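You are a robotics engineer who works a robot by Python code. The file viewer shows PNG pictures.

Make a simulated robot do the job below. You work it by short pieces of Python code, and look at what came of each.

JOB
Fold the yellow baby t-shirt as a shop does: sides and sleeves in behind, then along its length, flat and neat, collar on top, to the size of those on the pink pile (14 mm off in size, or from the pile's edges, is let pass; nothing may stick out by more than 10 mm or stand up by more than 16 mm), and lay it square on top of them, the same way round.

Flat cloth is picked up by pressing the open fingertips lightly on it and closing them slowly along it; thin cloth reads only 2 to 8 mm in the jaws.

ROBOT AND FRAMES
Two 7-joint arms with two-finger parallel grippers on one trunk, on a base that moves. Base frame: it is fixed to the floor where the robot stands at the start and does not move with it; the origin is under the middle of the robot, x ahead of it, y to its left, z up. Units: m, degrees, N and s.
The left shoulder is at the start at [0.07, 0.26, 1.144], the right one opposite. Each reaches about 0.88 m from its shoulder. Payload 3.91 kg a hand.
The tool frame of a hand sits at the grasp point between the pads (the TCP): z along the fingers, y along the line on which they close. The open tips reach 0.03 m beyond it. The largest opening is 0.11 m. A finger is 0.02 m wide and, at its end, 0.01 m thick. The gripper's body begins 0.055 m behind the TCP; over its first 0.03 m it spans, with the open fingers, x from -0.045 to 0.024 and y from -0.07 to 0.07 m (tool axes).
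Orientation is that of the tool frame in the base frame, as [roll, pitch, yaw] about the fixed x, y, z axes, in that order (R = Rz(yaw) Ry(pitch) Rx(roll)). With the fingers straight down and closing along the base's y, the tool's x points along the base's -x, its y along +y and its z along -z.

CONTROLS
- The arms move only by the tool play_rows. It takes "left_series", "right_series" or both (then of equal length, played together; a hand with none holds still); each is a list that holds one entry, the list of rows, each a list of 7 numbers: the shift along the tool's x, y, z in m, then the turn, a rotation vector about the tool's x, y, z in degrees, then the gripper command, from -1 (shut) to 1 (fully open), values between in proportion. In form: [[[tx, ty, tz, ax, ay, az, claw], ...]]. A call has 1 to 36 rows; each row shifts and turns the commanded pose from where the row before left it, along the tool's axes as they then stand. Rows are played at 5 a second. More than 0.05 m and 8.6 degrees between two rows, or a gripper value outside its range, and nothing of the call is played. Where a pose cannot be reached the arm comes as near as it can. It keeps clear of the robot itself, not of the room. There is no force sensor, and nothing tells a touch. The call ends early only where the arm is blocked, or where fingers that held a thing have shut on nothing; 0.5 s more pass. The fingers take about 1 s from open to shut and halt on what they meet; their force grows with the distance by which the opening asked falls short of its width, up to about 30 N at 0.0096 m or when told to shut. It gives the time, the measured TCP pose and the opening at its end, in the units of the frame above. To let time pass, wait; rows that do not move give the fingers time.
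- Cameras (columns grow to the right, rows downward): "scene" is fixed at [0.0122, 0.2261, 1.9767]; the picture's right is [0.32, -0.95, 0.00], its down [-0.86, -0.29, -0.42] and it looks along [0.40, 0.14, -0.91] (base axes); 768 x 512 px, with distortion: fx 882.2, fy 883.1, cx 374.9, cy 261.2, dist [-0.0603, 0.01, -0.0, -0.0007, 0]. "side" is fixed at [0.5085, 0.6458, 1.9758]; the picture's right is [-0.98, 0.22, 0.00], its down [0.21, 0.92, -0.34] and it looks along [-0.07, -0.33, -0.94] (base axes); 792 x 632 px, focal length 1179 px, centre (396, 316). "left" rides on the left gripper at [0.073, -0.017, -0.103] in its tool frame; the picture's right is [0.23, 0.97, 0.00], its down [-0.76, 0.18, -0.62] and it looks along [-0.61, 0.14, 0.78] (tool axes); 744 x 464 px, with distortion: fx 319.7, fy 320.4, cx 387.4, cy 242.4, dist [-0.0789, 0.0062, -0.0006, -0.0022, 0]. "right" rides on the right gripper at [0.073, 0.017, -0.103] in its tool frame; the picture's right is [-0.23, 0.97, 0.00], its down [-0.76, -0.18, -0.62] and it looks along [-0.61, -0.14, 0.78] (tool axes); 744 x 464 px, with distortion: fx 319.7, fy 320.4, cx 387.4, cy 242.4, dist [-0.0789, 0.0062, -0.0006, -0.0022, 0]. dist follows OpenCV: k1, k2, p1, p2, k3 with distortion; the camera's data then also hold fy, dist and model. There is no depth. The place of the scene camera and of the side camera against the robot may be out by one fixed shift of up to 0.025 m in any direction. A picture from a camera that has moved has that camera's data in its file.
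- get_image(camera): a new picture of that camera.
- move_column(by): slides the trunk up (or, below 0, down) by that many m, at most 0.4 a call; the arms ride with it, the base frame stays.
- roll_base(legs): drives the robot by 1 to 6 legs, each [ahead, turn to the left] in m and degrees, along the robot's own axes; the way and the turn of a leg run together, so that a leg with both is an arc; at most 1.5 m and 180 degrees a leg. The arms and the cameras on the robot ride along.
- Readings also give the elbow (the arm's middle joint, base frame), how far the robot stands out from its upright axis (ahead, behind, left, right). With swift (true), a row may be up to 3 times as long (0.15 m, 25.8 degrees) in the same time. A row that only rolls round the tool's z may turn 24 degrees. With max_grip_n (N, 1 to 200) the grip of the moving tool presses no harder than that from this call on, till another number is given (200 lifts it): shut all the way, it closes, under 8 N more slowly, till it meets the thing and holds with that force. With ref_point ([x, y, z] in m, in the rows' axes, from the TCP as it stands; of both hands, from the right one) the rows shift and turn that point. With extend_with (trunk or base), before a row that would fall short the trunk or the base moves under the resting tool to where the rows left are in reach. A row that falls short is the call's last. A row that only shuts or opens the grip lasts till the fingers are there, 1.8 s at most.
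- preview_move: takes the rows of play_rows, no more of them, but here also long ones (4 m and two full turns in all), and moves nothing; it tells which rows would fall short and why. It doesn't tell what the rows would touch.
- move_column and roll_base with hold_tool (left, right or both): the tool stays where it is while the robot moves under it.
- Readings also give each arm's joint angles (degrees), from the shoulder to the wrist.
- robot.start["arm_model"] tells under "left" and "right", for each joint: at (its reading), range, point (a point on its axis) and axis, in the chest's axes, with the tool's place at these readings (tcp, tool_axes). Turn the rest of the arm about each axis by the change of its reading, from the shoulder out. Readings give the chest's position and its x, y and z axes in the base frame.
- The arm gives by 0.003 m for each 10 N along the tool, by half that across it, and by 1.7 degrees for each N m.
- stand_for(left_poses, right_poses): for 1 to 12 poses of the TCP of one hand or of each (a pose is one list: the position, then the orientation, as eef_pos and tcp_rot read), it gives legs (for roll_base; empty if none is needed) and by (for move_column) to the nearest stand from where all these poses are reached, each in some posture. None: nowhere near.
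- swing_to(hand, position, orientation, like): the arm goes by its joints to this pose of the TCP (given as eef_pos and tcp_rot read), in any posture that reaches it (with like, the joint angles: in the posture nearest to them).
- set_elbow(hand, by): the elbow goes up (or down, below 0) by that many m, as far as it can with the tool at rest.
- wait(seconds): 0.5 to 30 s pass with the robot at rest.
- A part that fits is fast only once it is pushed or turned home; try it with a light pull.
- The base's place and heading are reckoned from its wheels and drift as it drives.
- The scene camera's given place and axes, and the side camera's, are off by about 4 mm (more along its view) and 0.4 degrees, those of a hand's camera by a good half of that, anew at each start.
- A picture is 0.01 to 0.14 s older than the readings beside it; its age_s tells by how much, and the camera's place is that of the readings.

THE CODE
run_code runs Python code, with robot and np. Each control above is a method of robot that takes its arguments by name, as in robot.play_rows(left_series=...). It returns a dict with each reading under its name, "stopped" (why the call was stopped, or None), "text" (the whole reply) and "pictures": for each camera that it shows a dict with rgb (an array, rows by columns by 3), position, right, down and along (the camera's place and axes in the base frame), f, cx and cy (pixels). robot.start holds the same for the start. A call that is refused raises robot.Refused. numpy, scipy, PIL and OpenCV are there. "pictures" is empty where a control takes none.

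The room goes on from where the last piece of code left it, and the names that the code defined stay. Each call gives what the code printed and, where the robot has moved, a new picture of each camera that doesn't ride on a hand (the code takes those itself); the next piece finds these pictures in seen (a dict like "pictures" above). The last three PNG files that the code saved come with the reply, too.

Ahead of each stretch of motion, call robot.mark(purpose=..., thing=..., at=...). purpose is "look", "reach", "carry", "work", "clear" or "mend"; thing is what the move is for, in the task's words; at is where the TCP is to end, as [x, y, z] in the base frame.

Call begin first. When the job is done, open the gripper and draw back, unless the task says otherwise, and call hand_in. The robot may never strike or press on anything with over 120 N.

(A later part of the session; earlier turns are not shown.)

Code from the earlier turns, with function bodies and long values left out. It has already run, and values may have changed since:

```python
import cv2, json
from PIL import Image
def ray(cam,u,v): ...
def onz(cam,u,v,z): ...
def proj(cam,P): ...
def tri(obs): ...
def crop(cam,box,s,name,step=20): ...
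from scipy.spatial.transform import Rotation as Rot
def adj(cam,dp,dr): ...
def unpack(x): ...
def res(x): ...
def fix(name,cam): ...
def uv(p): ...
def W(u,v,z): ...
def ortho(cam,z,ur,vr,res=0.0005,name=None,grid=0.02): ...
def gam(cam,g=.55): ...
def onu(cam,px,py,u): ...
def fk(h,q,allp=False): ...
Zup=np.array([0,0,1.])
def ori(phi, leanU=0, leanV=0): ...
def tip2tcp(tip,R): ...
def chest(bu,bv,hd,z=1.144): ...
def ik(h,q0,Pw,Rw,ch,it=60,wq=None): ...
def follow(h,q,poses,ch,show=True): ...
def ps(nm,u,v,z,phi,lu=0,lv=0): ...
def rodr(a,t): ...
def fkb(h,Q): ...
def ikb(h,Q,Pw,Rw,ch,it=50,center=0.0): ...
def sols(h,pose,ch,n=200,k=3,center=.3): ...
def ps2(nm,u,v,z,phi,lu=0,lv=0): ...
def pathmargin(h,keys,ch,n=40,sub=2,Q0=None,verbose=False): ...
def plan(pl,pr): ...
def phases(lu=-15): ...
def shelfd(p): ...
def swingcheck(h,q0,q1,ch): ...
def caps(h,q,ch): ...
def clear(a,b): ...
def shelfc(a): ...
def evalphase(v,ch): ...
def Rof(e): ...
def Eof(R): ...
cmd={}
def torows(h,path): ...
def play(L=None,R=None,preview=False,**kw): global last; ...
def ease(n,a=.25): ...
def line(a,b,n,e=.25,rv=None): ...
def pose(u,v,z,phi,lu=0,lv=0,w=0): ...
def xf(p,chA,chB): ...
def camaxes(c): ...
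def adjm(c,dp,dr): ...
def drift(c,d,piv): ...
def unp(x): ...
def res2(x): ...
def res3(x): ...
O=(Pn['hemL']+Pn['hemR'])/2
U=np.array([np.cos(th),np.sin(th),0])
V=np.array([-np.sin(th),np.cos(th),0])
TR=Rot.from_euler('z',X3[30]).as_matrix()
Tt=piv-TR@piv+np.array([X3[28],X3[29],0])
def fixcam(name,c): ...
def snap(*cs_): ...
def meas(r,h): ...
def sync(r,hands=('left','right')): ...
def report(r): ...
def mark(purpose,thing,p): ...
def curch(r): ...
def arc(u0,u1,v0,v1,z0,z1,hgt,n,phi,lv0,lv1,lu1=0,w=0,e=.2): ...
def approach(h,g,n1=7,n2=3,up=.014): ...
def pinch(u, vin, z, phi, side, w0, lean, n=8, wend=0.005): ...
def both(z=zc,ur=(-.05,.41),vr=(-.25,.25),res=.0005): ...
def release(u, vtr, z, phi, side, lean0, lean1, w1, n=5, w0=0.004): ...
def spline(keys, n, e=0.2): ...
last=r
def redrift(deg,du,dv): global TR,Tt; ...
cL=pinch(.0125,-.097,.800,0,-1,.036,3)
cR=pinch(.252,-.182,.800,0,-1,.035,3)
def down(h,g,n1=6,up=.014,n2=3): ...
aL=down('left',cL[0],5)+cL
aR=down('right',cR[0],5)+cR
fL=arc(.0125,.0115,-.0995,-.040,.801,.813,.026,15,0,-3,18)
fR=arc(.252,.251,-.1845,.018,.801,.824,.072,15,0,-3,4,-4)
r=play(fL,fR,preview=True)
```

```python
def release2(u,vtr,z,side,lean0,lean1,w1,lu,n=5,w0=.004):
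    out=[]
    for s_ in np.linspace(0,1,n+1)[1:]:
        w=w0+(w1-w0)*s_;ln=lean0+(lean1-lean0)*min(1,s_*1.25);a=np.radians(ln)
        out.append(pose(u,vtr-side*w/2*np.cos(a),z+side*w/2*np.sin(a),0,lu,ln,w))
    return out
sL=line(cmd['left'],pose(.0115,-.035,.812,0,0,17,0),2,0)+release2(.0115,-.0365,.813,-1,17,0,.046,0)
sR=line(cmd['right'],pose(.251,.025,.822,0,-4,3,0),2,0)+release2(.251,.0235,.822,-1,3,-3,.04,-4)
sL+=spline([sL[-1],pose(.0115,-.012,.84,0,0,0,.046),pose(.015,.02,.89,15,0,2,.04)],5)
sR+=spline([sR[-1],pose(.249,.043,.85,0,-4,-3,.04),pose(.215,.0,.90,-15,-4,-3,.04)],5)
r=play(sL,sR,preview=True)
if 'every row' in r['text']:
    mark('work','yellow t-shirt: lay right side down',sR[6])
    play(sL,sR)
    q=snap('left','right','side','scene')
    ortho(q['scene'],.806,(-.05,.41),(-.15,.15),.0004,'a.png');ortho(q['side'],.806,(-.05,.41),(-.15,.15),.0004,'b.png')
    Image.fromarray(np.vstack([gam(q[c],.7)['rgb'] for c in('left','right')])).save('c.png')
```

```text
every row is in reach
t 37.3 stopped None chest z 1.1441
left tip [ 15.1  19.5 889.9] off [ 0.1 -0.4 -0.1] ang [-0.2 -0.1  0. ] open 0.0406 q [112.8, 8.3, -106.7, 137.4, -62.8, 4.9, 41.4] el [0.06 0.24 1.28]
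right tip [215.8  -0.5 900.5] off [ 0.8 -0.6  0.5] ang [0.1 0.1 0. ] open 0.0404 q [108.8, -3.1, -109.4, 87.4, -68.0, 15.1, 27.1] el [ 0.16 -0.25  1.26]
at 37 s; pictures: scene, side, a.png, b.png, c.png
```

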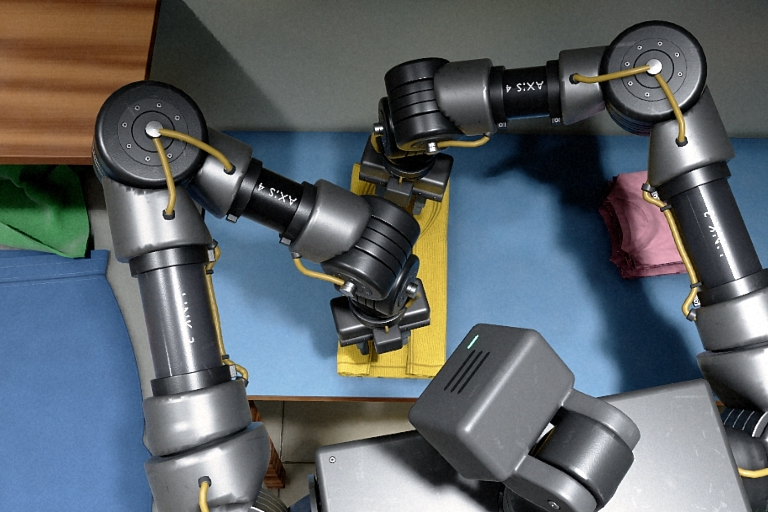

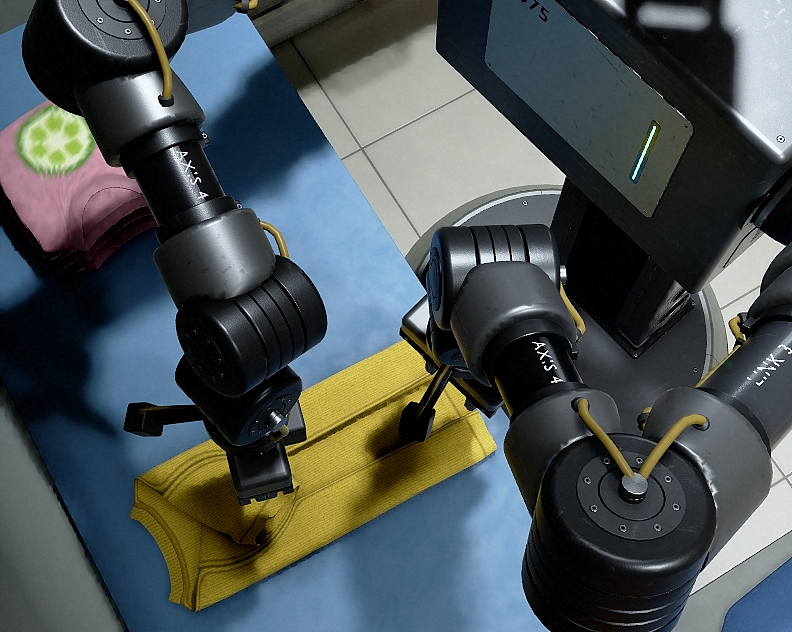

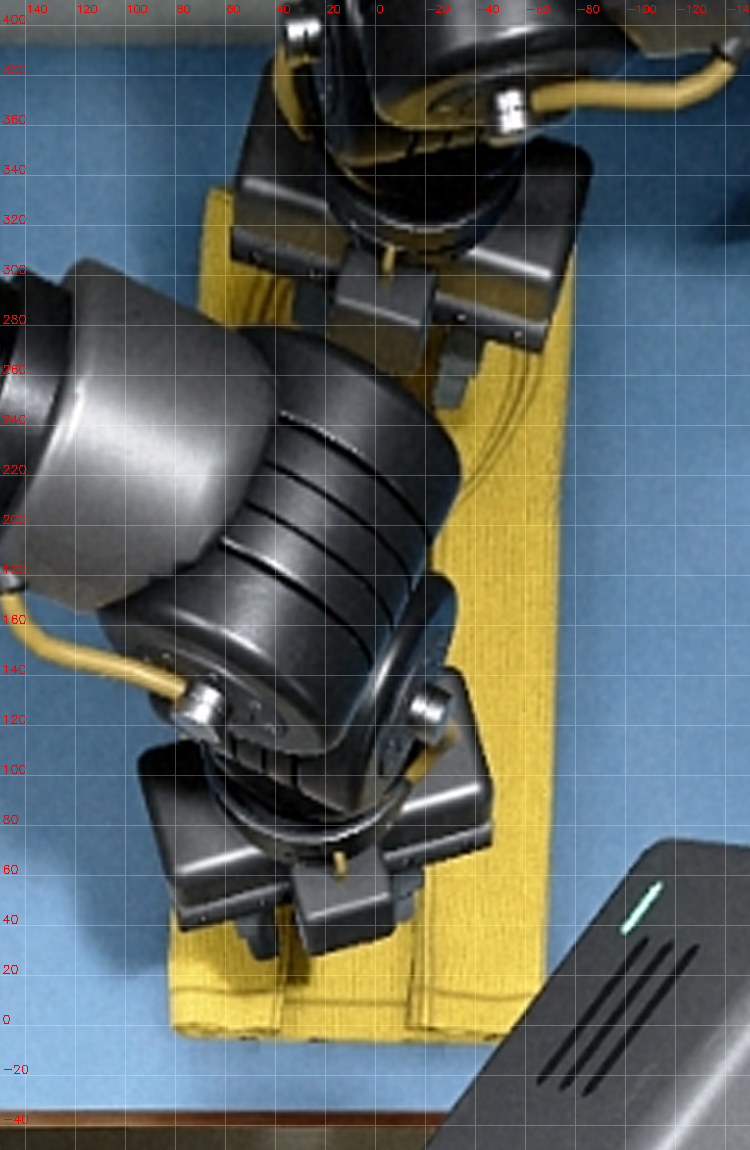

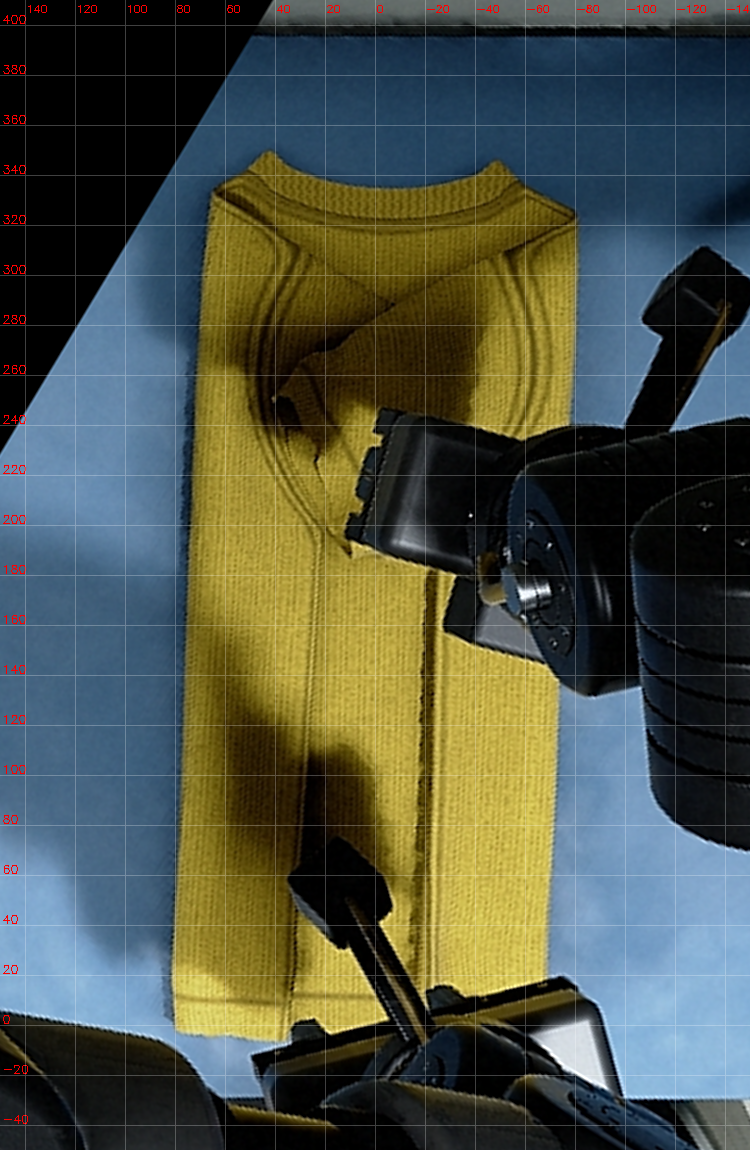

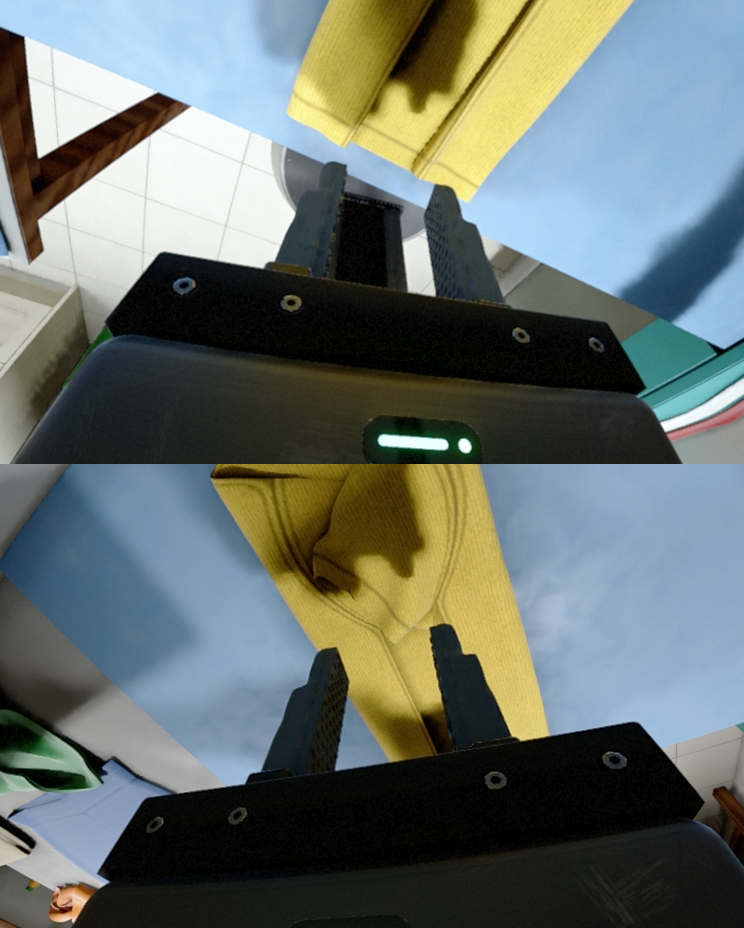

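```python
crop(gam(q['right'],.55),(230,0,520,220),4,'c.png')
FR={'u':-.0045,'v':.0074,'ang':-2.5}
def lp(a,b,z,phi,la=0,lb=0,w=0,F=None):
    # pose in a local frame (a along the strip, b to its left); lb: splay, applied first, la: lean along a
    F=F or FR;t=np.radians(F['ang']);A=np.cos(t)*U+np.sin(t)*V;B=-np.sin(t)*U+np.cos(t)*V
    R=Rot.from_rotvec(np.radians(la)*B).as_matrix()@Rot.from_rotvec(-np.radians(lb)*A).as_matrix()@ori(phi+F['ang'])
    return (tip2tcp(W(F['u'],F['v'],z)+a*A+b*B,R),R,w)
def hemp(side,w,ain=.024,zin=.8035,la=-8):
    ww=max(w,.006);t=np.radians(-la)
    return lp(ain-ww/2*np.cos(t),side*.053,zin-ww/2*np.sin(t),side*90,la,side*7,w)
gL=hemp(1,.031);gR=hemp(-1,.031)
upL=(gL[0]+Zup*.022,gL[1],gL[2]);upR=(gR[0]+Zup*.022,gR[1],gR[2])
aL=spline([cmd['left'],lp(.012,.062,.87,70,-5,6,.034),upL],13)+line(upL,gL,3,0)
aR=spline([cmd['right'],lp(.085,-.066,.885,-65,-6,-6,.034),upR],13)+line(upR,gR,3,0)
def hemarc(side,ss,a0=.021,a1=.322,z0=.803,z1=.838,hgt=.118):
    out=[]
    for s_ in ss:
        t=np.pi*s_;k=(1-np.cos(t))/2
        la=np.interp(s_,[0,.2,.45,.7,1],[-8,-16,-5,-4,-10])
        out.append(lp(a0+(a1-a0)*k,side*.053,z0+(z1-z0)*k+hgt*np.sin(t),side*90,la,side*7,0))
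    return out
r=play(aL+hemarc(1,ease(18)),aR+hemarc(-1,ease(18)),preview=True)
if 'every row' in r['text']:
    mark('reach','yellow t-shirt, hem corners',gR)
    play(aL,aR)
    q=snap('left','right','side','scene')
    crop(gam(q['left'],.6),(180,0,600,290),2,'a.png');crop(gam(q['right'],.6),(180,0,600,290),2,'b.png')
```

```text
every row is in reach
t 40.9 stopped None chest z 1.1443
left tip [  6.6  59.4 804.6] off [ 0.1 -0.5  3.3] ang [-0.1 -0.  -0. ] open 0.0311 q [115.6, 0.9, -143.9, 142.3, -29.1, -27.5, 102.7] el [0.07 0.2  1.29]
right tip [  1.8 -46.  804.7] off [-0.  -0.1  3.4] ang [ 0.1 -0.   0. ] open 0.031 q [100.0, -14.2, -110.9, 130.2, -70.1, -16.9, 154.8] el [ 0.15 -0.18  1.2 ]
at 41 s; pictures: scene, side, c.png, a.png, b.png
```

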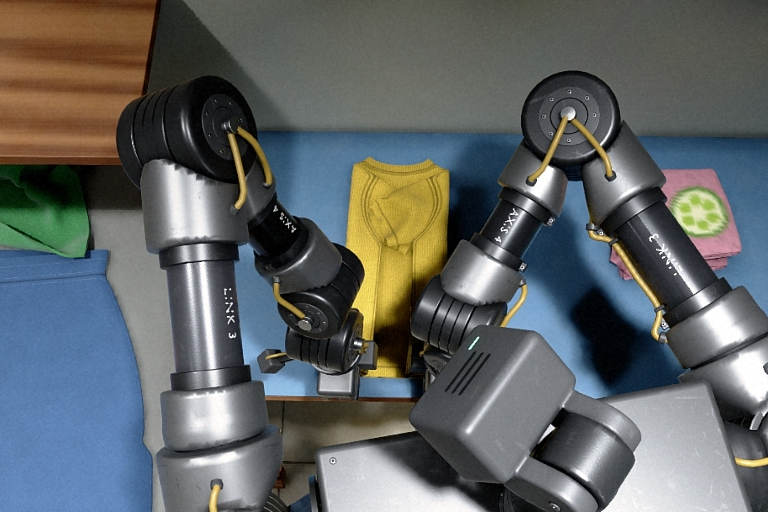

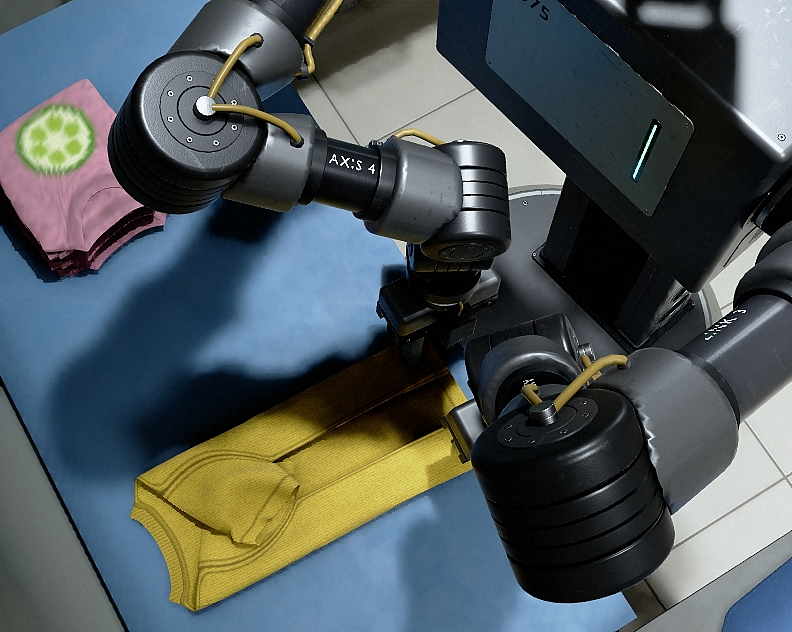

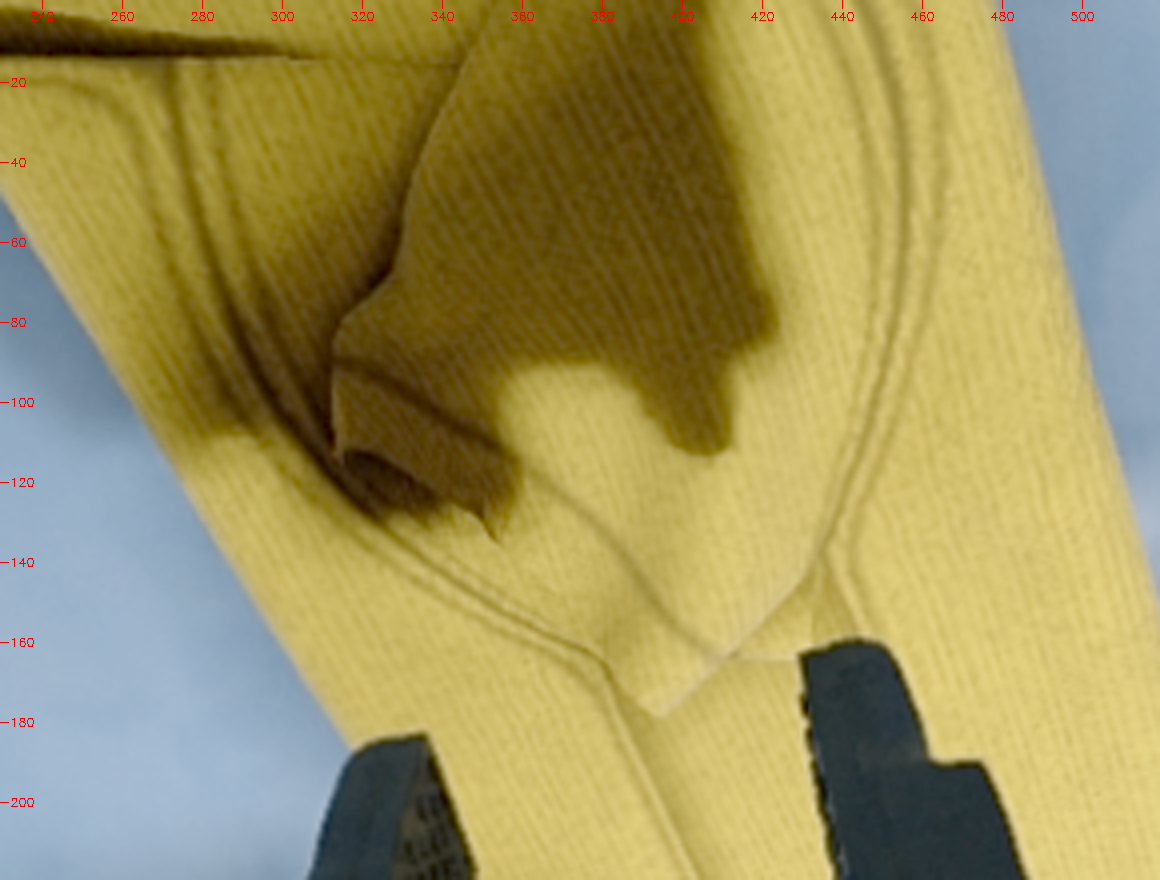

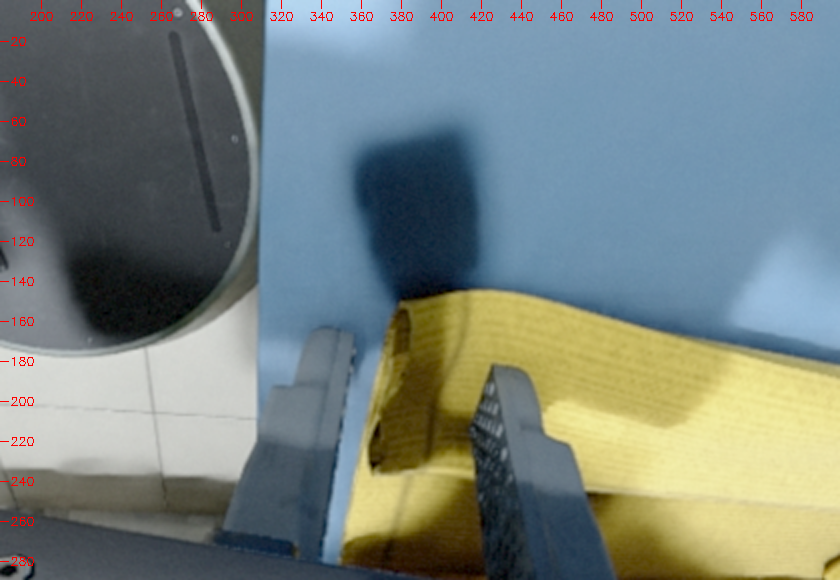

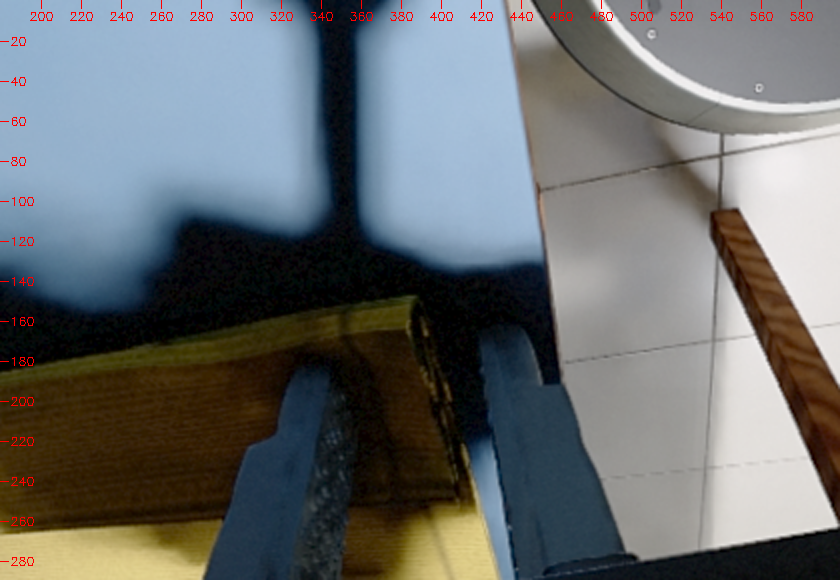

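```python
ws=np.r_[np.linspace(.031,0,8)[1:],0]
cL=[hemp(1,w,zin=.804) for w in ws];cR=[hemp(-1,w,zin=.804) for w in ws]
mark('work','yellow t-shirt: pinch hem corners',cR[-1])
play(cL,cR)
q=snap('left','right','side','scene')
crop(gam(q['left'],.6),(230,60,560,290),3,'a.png');crop(gam(q['right'],.5),(230,60,560,290),3,'b.png')
ortho(q['side'],.806,(-.05,.41),(-.15,.15),.0004,'c.png');
```

```text
t 47.8 stopped None chest z 1.144
left tip [ 18.5  58.7 804.9] off [-0.3 -0.8  1.3] ang [0.1 0.1 0.1] open 0.0059 q [110.6, 7.7, -133.9, 140.5, -42.0, -24.1, 103.4] el [0.07 0.24 1.26]
right tip [ 13.5 -46.3 804.8] off [-0.7  0.1  1.2] ang [ 0.2 -0.   0. ] open 0.0047 q [99.9, -12.3, -111.1, 129.2, -69.5, -16.7, 151.8] el [ 0.15 -0.19  1.2 ]
at 48 s; pictures: scene, side, a.png, b.png, c.png
```

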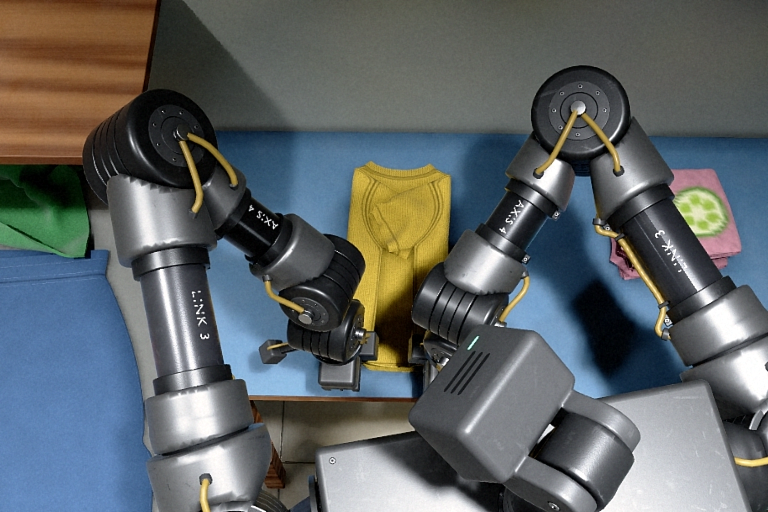

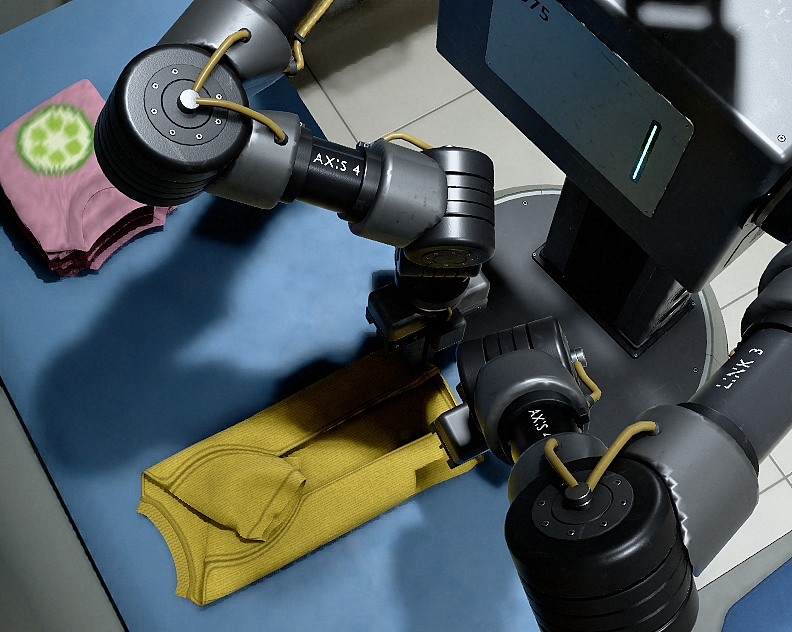

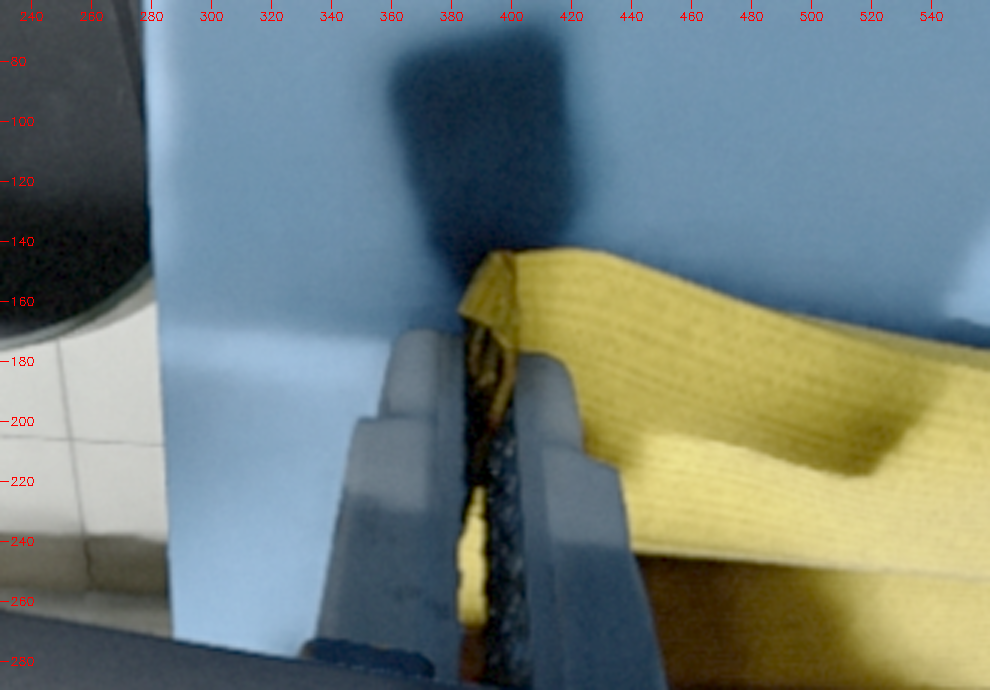

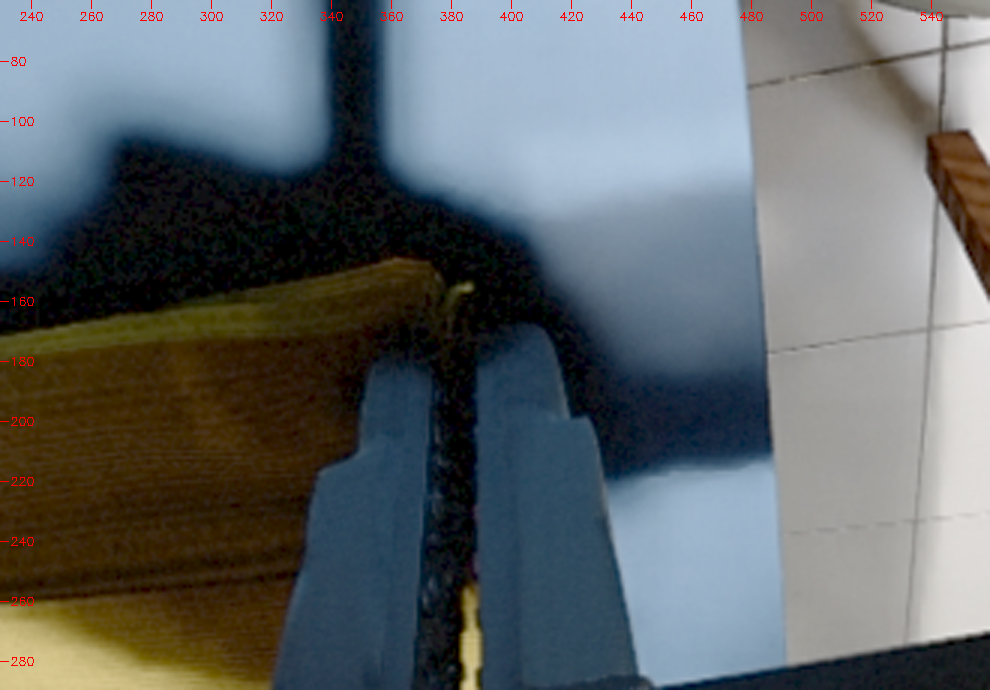

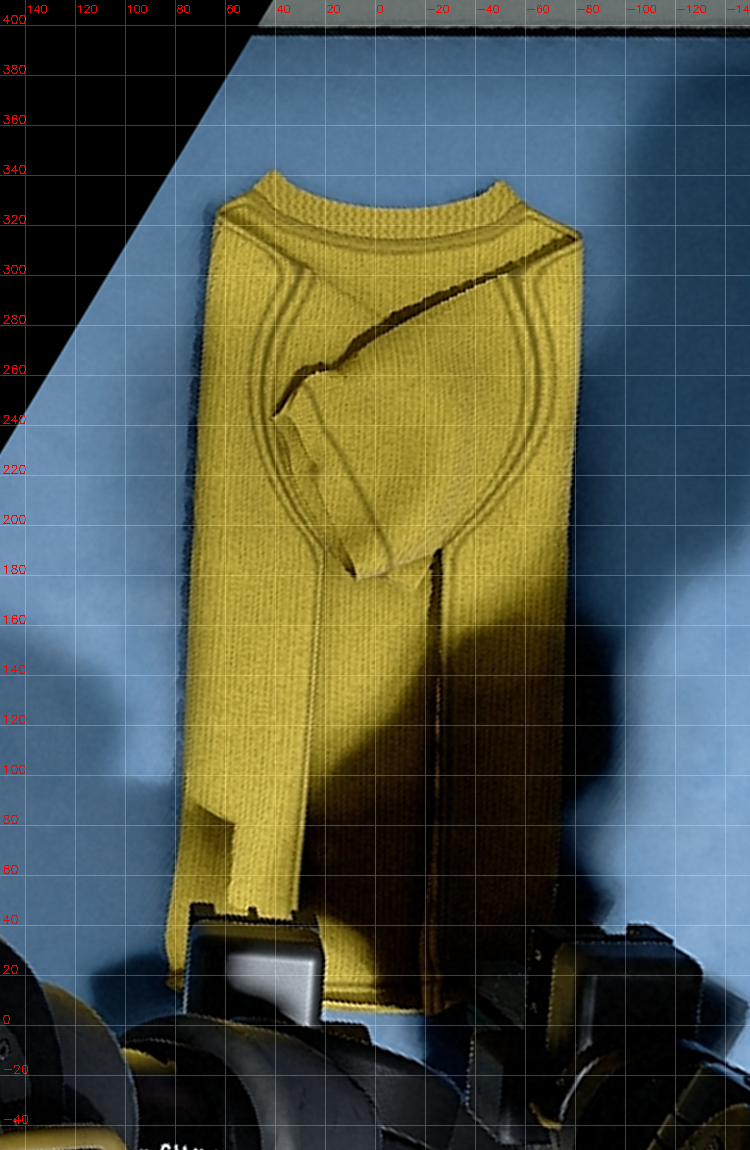

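```python
FR={'u':-.0045,'v':.0074,'ang':-2.6}
def hemarc(side,ss,a0=.021,a1=.300,z0=.805,z1=.836,hgt=.118):
    out=[]
    for s_ in ss:
        t=np.pi*s_;k=(1-np.cos(t))/2
        la=np.interp(s_,[0,.45,.7,1],[-8,-6,-2,-6])
        out.append(lp(a0+(a1-a0)*k,side*.053,z0+(z1-z0)*k+hgt*np.sin(t),side*90,la,side*7,0))
    return out
s1=ease(11,.25)*.6
r=play(hemarc(1,s1),hemarc(-1,s1),preview=True)
if 'every row' in r['text']:
    mark('work','yellow t-shirt: fold hem up to the collar',hemarc(-1,[1])[0])
    play(hemarc(1,s1),hemarc(-1,s1))
    q=snap('left','right','side','scene')
    for c in('left','right'): Image.fromarray(gam(q[c],.7)['rgb']).save(c+'.png')
    ortho(q['side'],.806,(-.05,.41),(-.15,.15),.0004,'c.png');
```

```text
every row is in reach
t 50.5 stopped None chest z 1.1433
left tip [201.3  50.3 937.3] off [-0.  -0.9 -0.2] ang [ 0.3 -0.1 -0. ] open 0.0055 q [123.1, 10.1, -126.2, 102.9, -46.2, 23.2, 80.1] el [0.04 0.25 1.33]
right tip [196.4 -54.4 937.4] off [-0.1  0.5 -0.1] ang [-0.1  0.  -0.2] open 0.0034 q [112.5, 8.6, -104.9, 104.0, -68.0, 13.1, 110.2] el [ 0.17 -0.32  1.28]
at 51 s; pictures: scene, side, left.png, right.png, c.png
```

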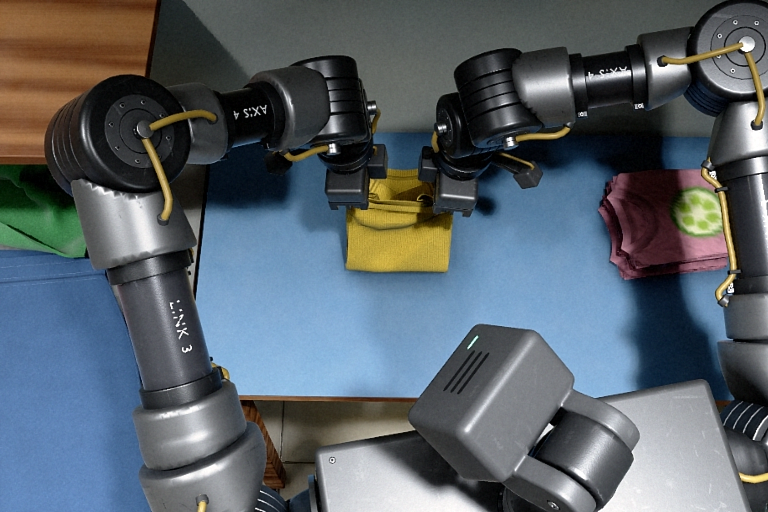

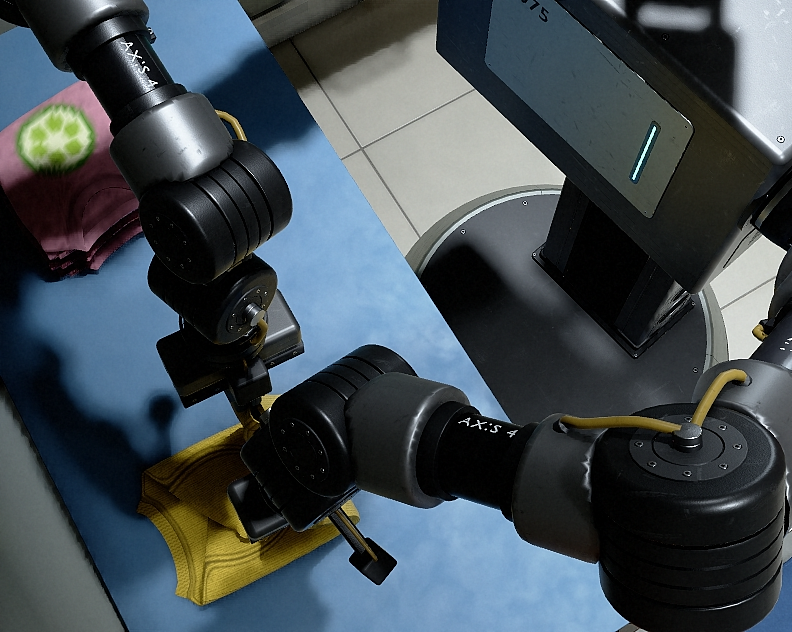

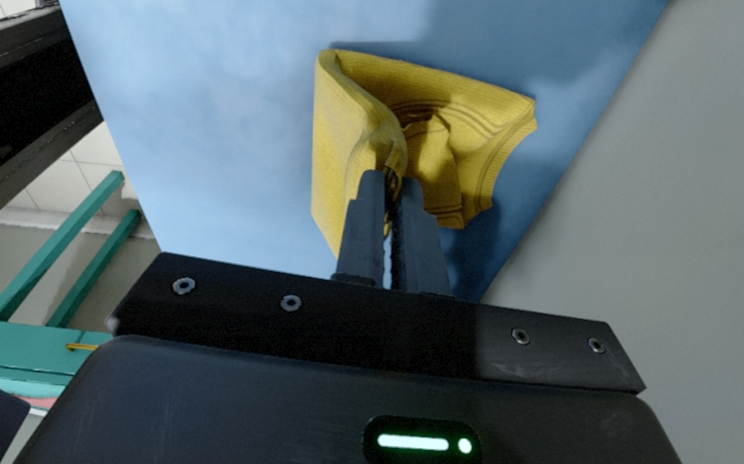

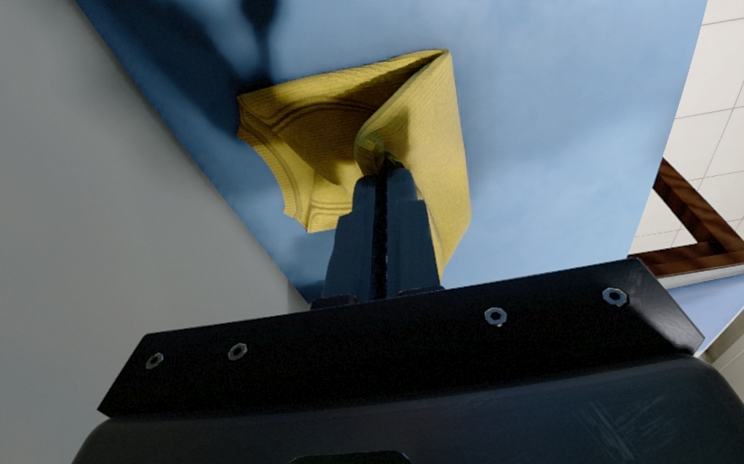

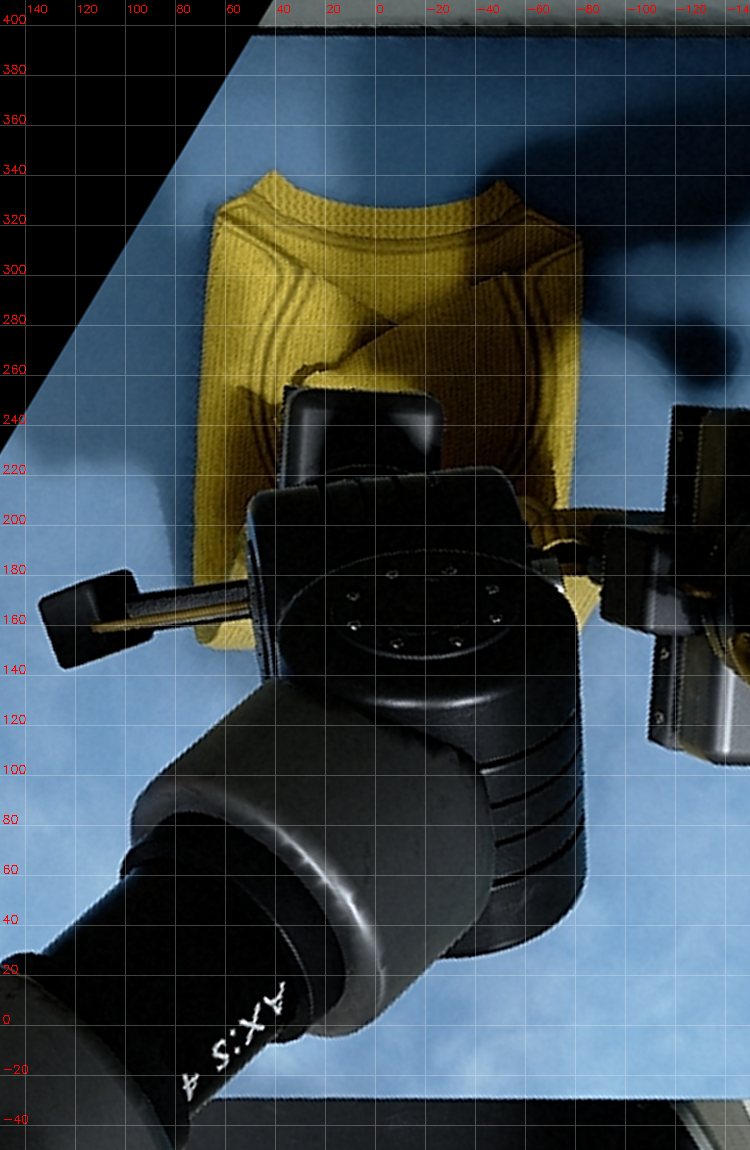

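```python
def profile(cam,vp,ur,zr,res=.0003,name=None,g=.6):
    us=np.arange(ur[0],ur[1],res);zs=np.arange(zr[1],zr[0],-res);UU,ZZ=np.meshgrid(us,zs)
    vv=vp(UU) if callable(vp) else np.full_like(UU,vp)
    Pw=O+UU.reshape(-1,1)*U+vv.reshape(-1,1)*V+ZZ.reshape(-1,1)*Zup
    m=proj(cam,Pw).reshape(len(zs),len(us),2).astype(np.float32)
    im=cv2.remap(gam(cam,g)['rgb'],m[...,0],m[...,1],cv2.INTER_CUBIC);ov=im.copy()
    for u in np.arange(np.ceil(ur[0]/.02),ur[1]/.02)*.02:
        X=int((u-ur[0])/res);cv2.line(ov,(X,0),(X,len(zs)),(255,255,255),1);cv2.putText(im,'%d'%round(u*1000),(X+1,12),0,.4,(255,0,0),1)
    for z in np.arange(np.ceil(zr[0]/.02),zr[1]/.02)*.02:
        Y=int((zr[1]-z)/res);cv2.line(ov,(0,Y),(len(us),Y),(255,255,255),1);cv2.putText(im,'%d'%round(z*1000),(1,Y-2),0,.4,(255,0,0),1)
    im=cv2.addWeighted(im,.75,ov,.25,0)
    if name: Image.fromarray(im).save(name)
    return im
a=profile(q['left'],lambda u:.081-.045*u,(.1,.36),(.78,.97));b=profile(q['right'],lambda u:-.067-.045*u,(.1,.36),(.78,.97))
Image.fromarray(np.vstack([a,b])).save('a.png')
crop(gam(q['scene'],.7),(320,150,490,290),7,'b.png')
crop(gam(q['left'],.7),(280,30,560,270),4,'c.png')
```

```text
at 51 s; pictures: a.png, b.png, c.png
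```

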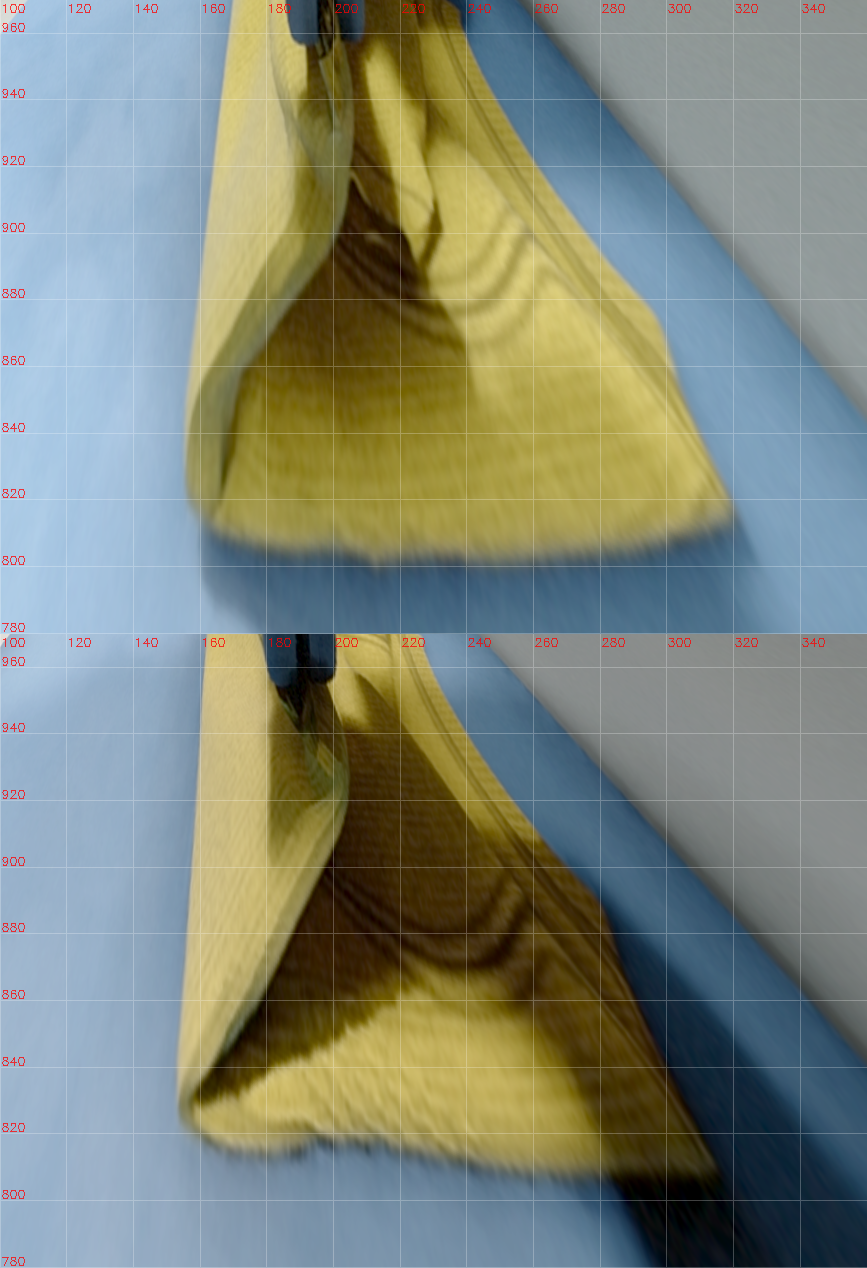

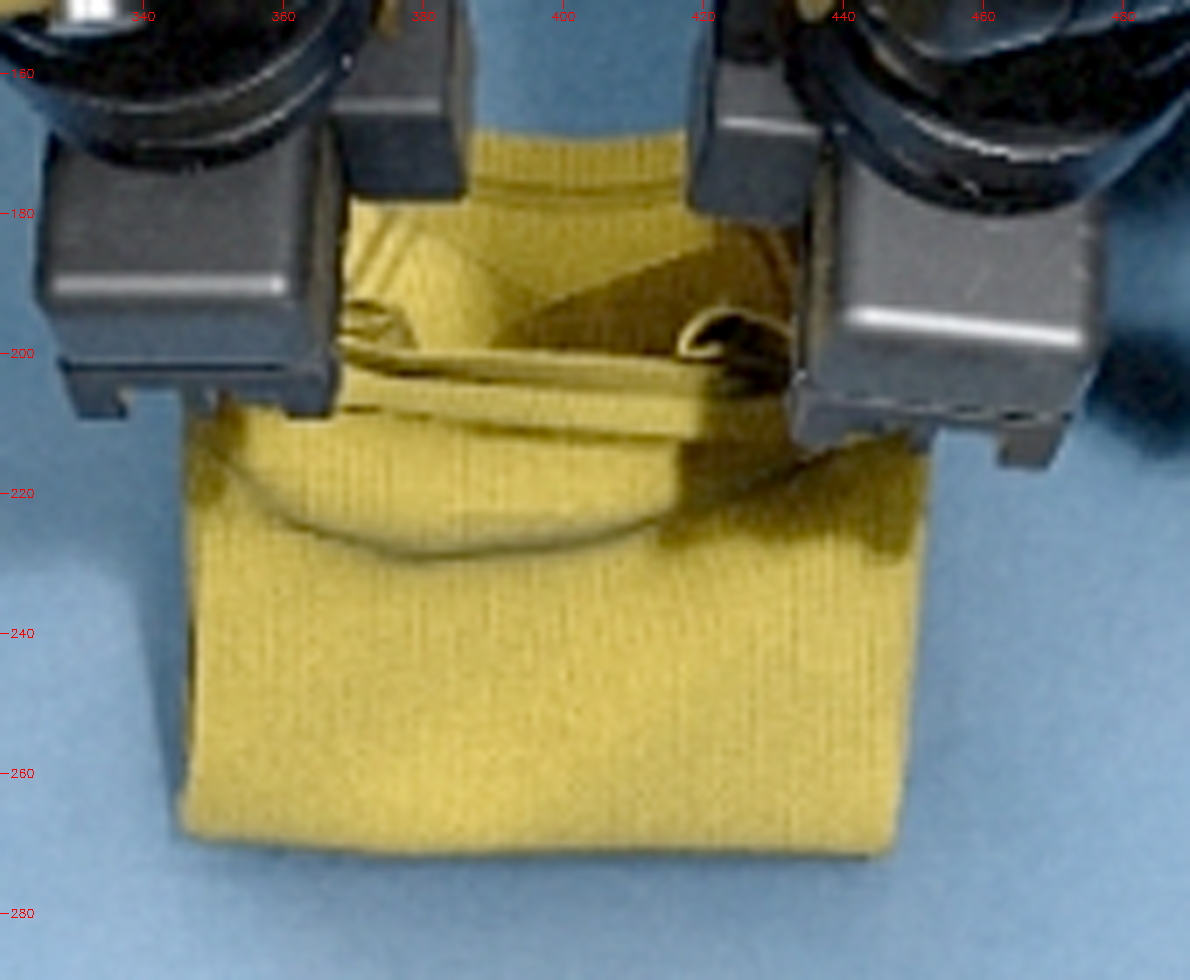

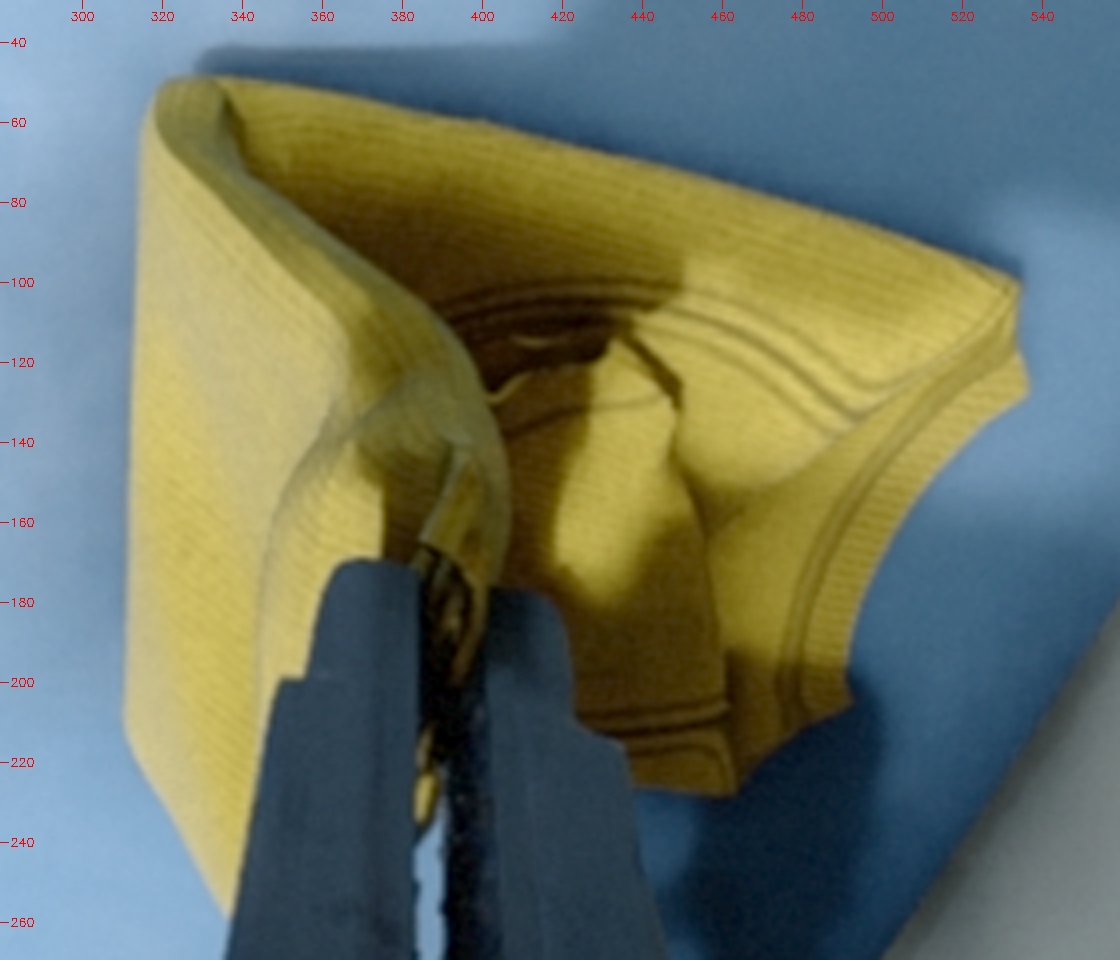

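```python
s2_=.6+ease(9,.25)*.4
def bulge(path,ss,amt=.005):
    return [(p[0]+(U+Zup)*.707*amt*np.sin(np.pi*(s_-.6)/.4),p[1],p[2]) for p,s_ in zip(path,ss)]
fL=bulge(hemarc(1,s2_),s2_);fR=bulge(hemarc(-1,s2_),s2_)
r=play(fL,fR,preview=True)
def look(zo=.815,zr=(.78,.90),ur=(.12,.38),vl=lambda u:.081-.045*u,vr=lambda u:-.067-.045*u):
    q=snap('left','right','side','scene')
    Image.fromarray(np.vstack([gam(q[c],.7)['rgb'] for c in('left','right')])).save('a.png')
    Image.fromarray(np.vstack([profile(q['left'],vl,ur,zr),profile(q['right'],vr,ur,zr)])).save('b.png')
    Image.fromarray(np.hstack([ortho(gam(q[c],.75),zo,(.1,.4),(-.12,.12),.0004) for c in('scene','side')])).save('c.png')
    return q
if 'every row' in r['text']:
    play(fL,fR);q=look()
```

```text
every row is in reach
t 52.9 stopped None chest z 1.1445
left tip [297.5  45.9 836.3] off [-0.  -0.9  0.3] ang [ 0.2  0.1 -0.2] open 0.0055 q [105.4, 2.8, -127.6, 76.1, -47.7, 21.2, 64.6] el [0.09 0.21 1.23]
right tip [293.  -58.6 835.9] off [ 0.3  0.5 -0.1] ang [ 0.1  0.1 -0.1] open 0.0034 q [101.4, 6.4, -115.3, 83.3, -60.3, 8.0, 91.6] el [ 0.19 -0.31  1.21]
at 53 s; pictures: scene, side, a.png, b.png, c.png
```

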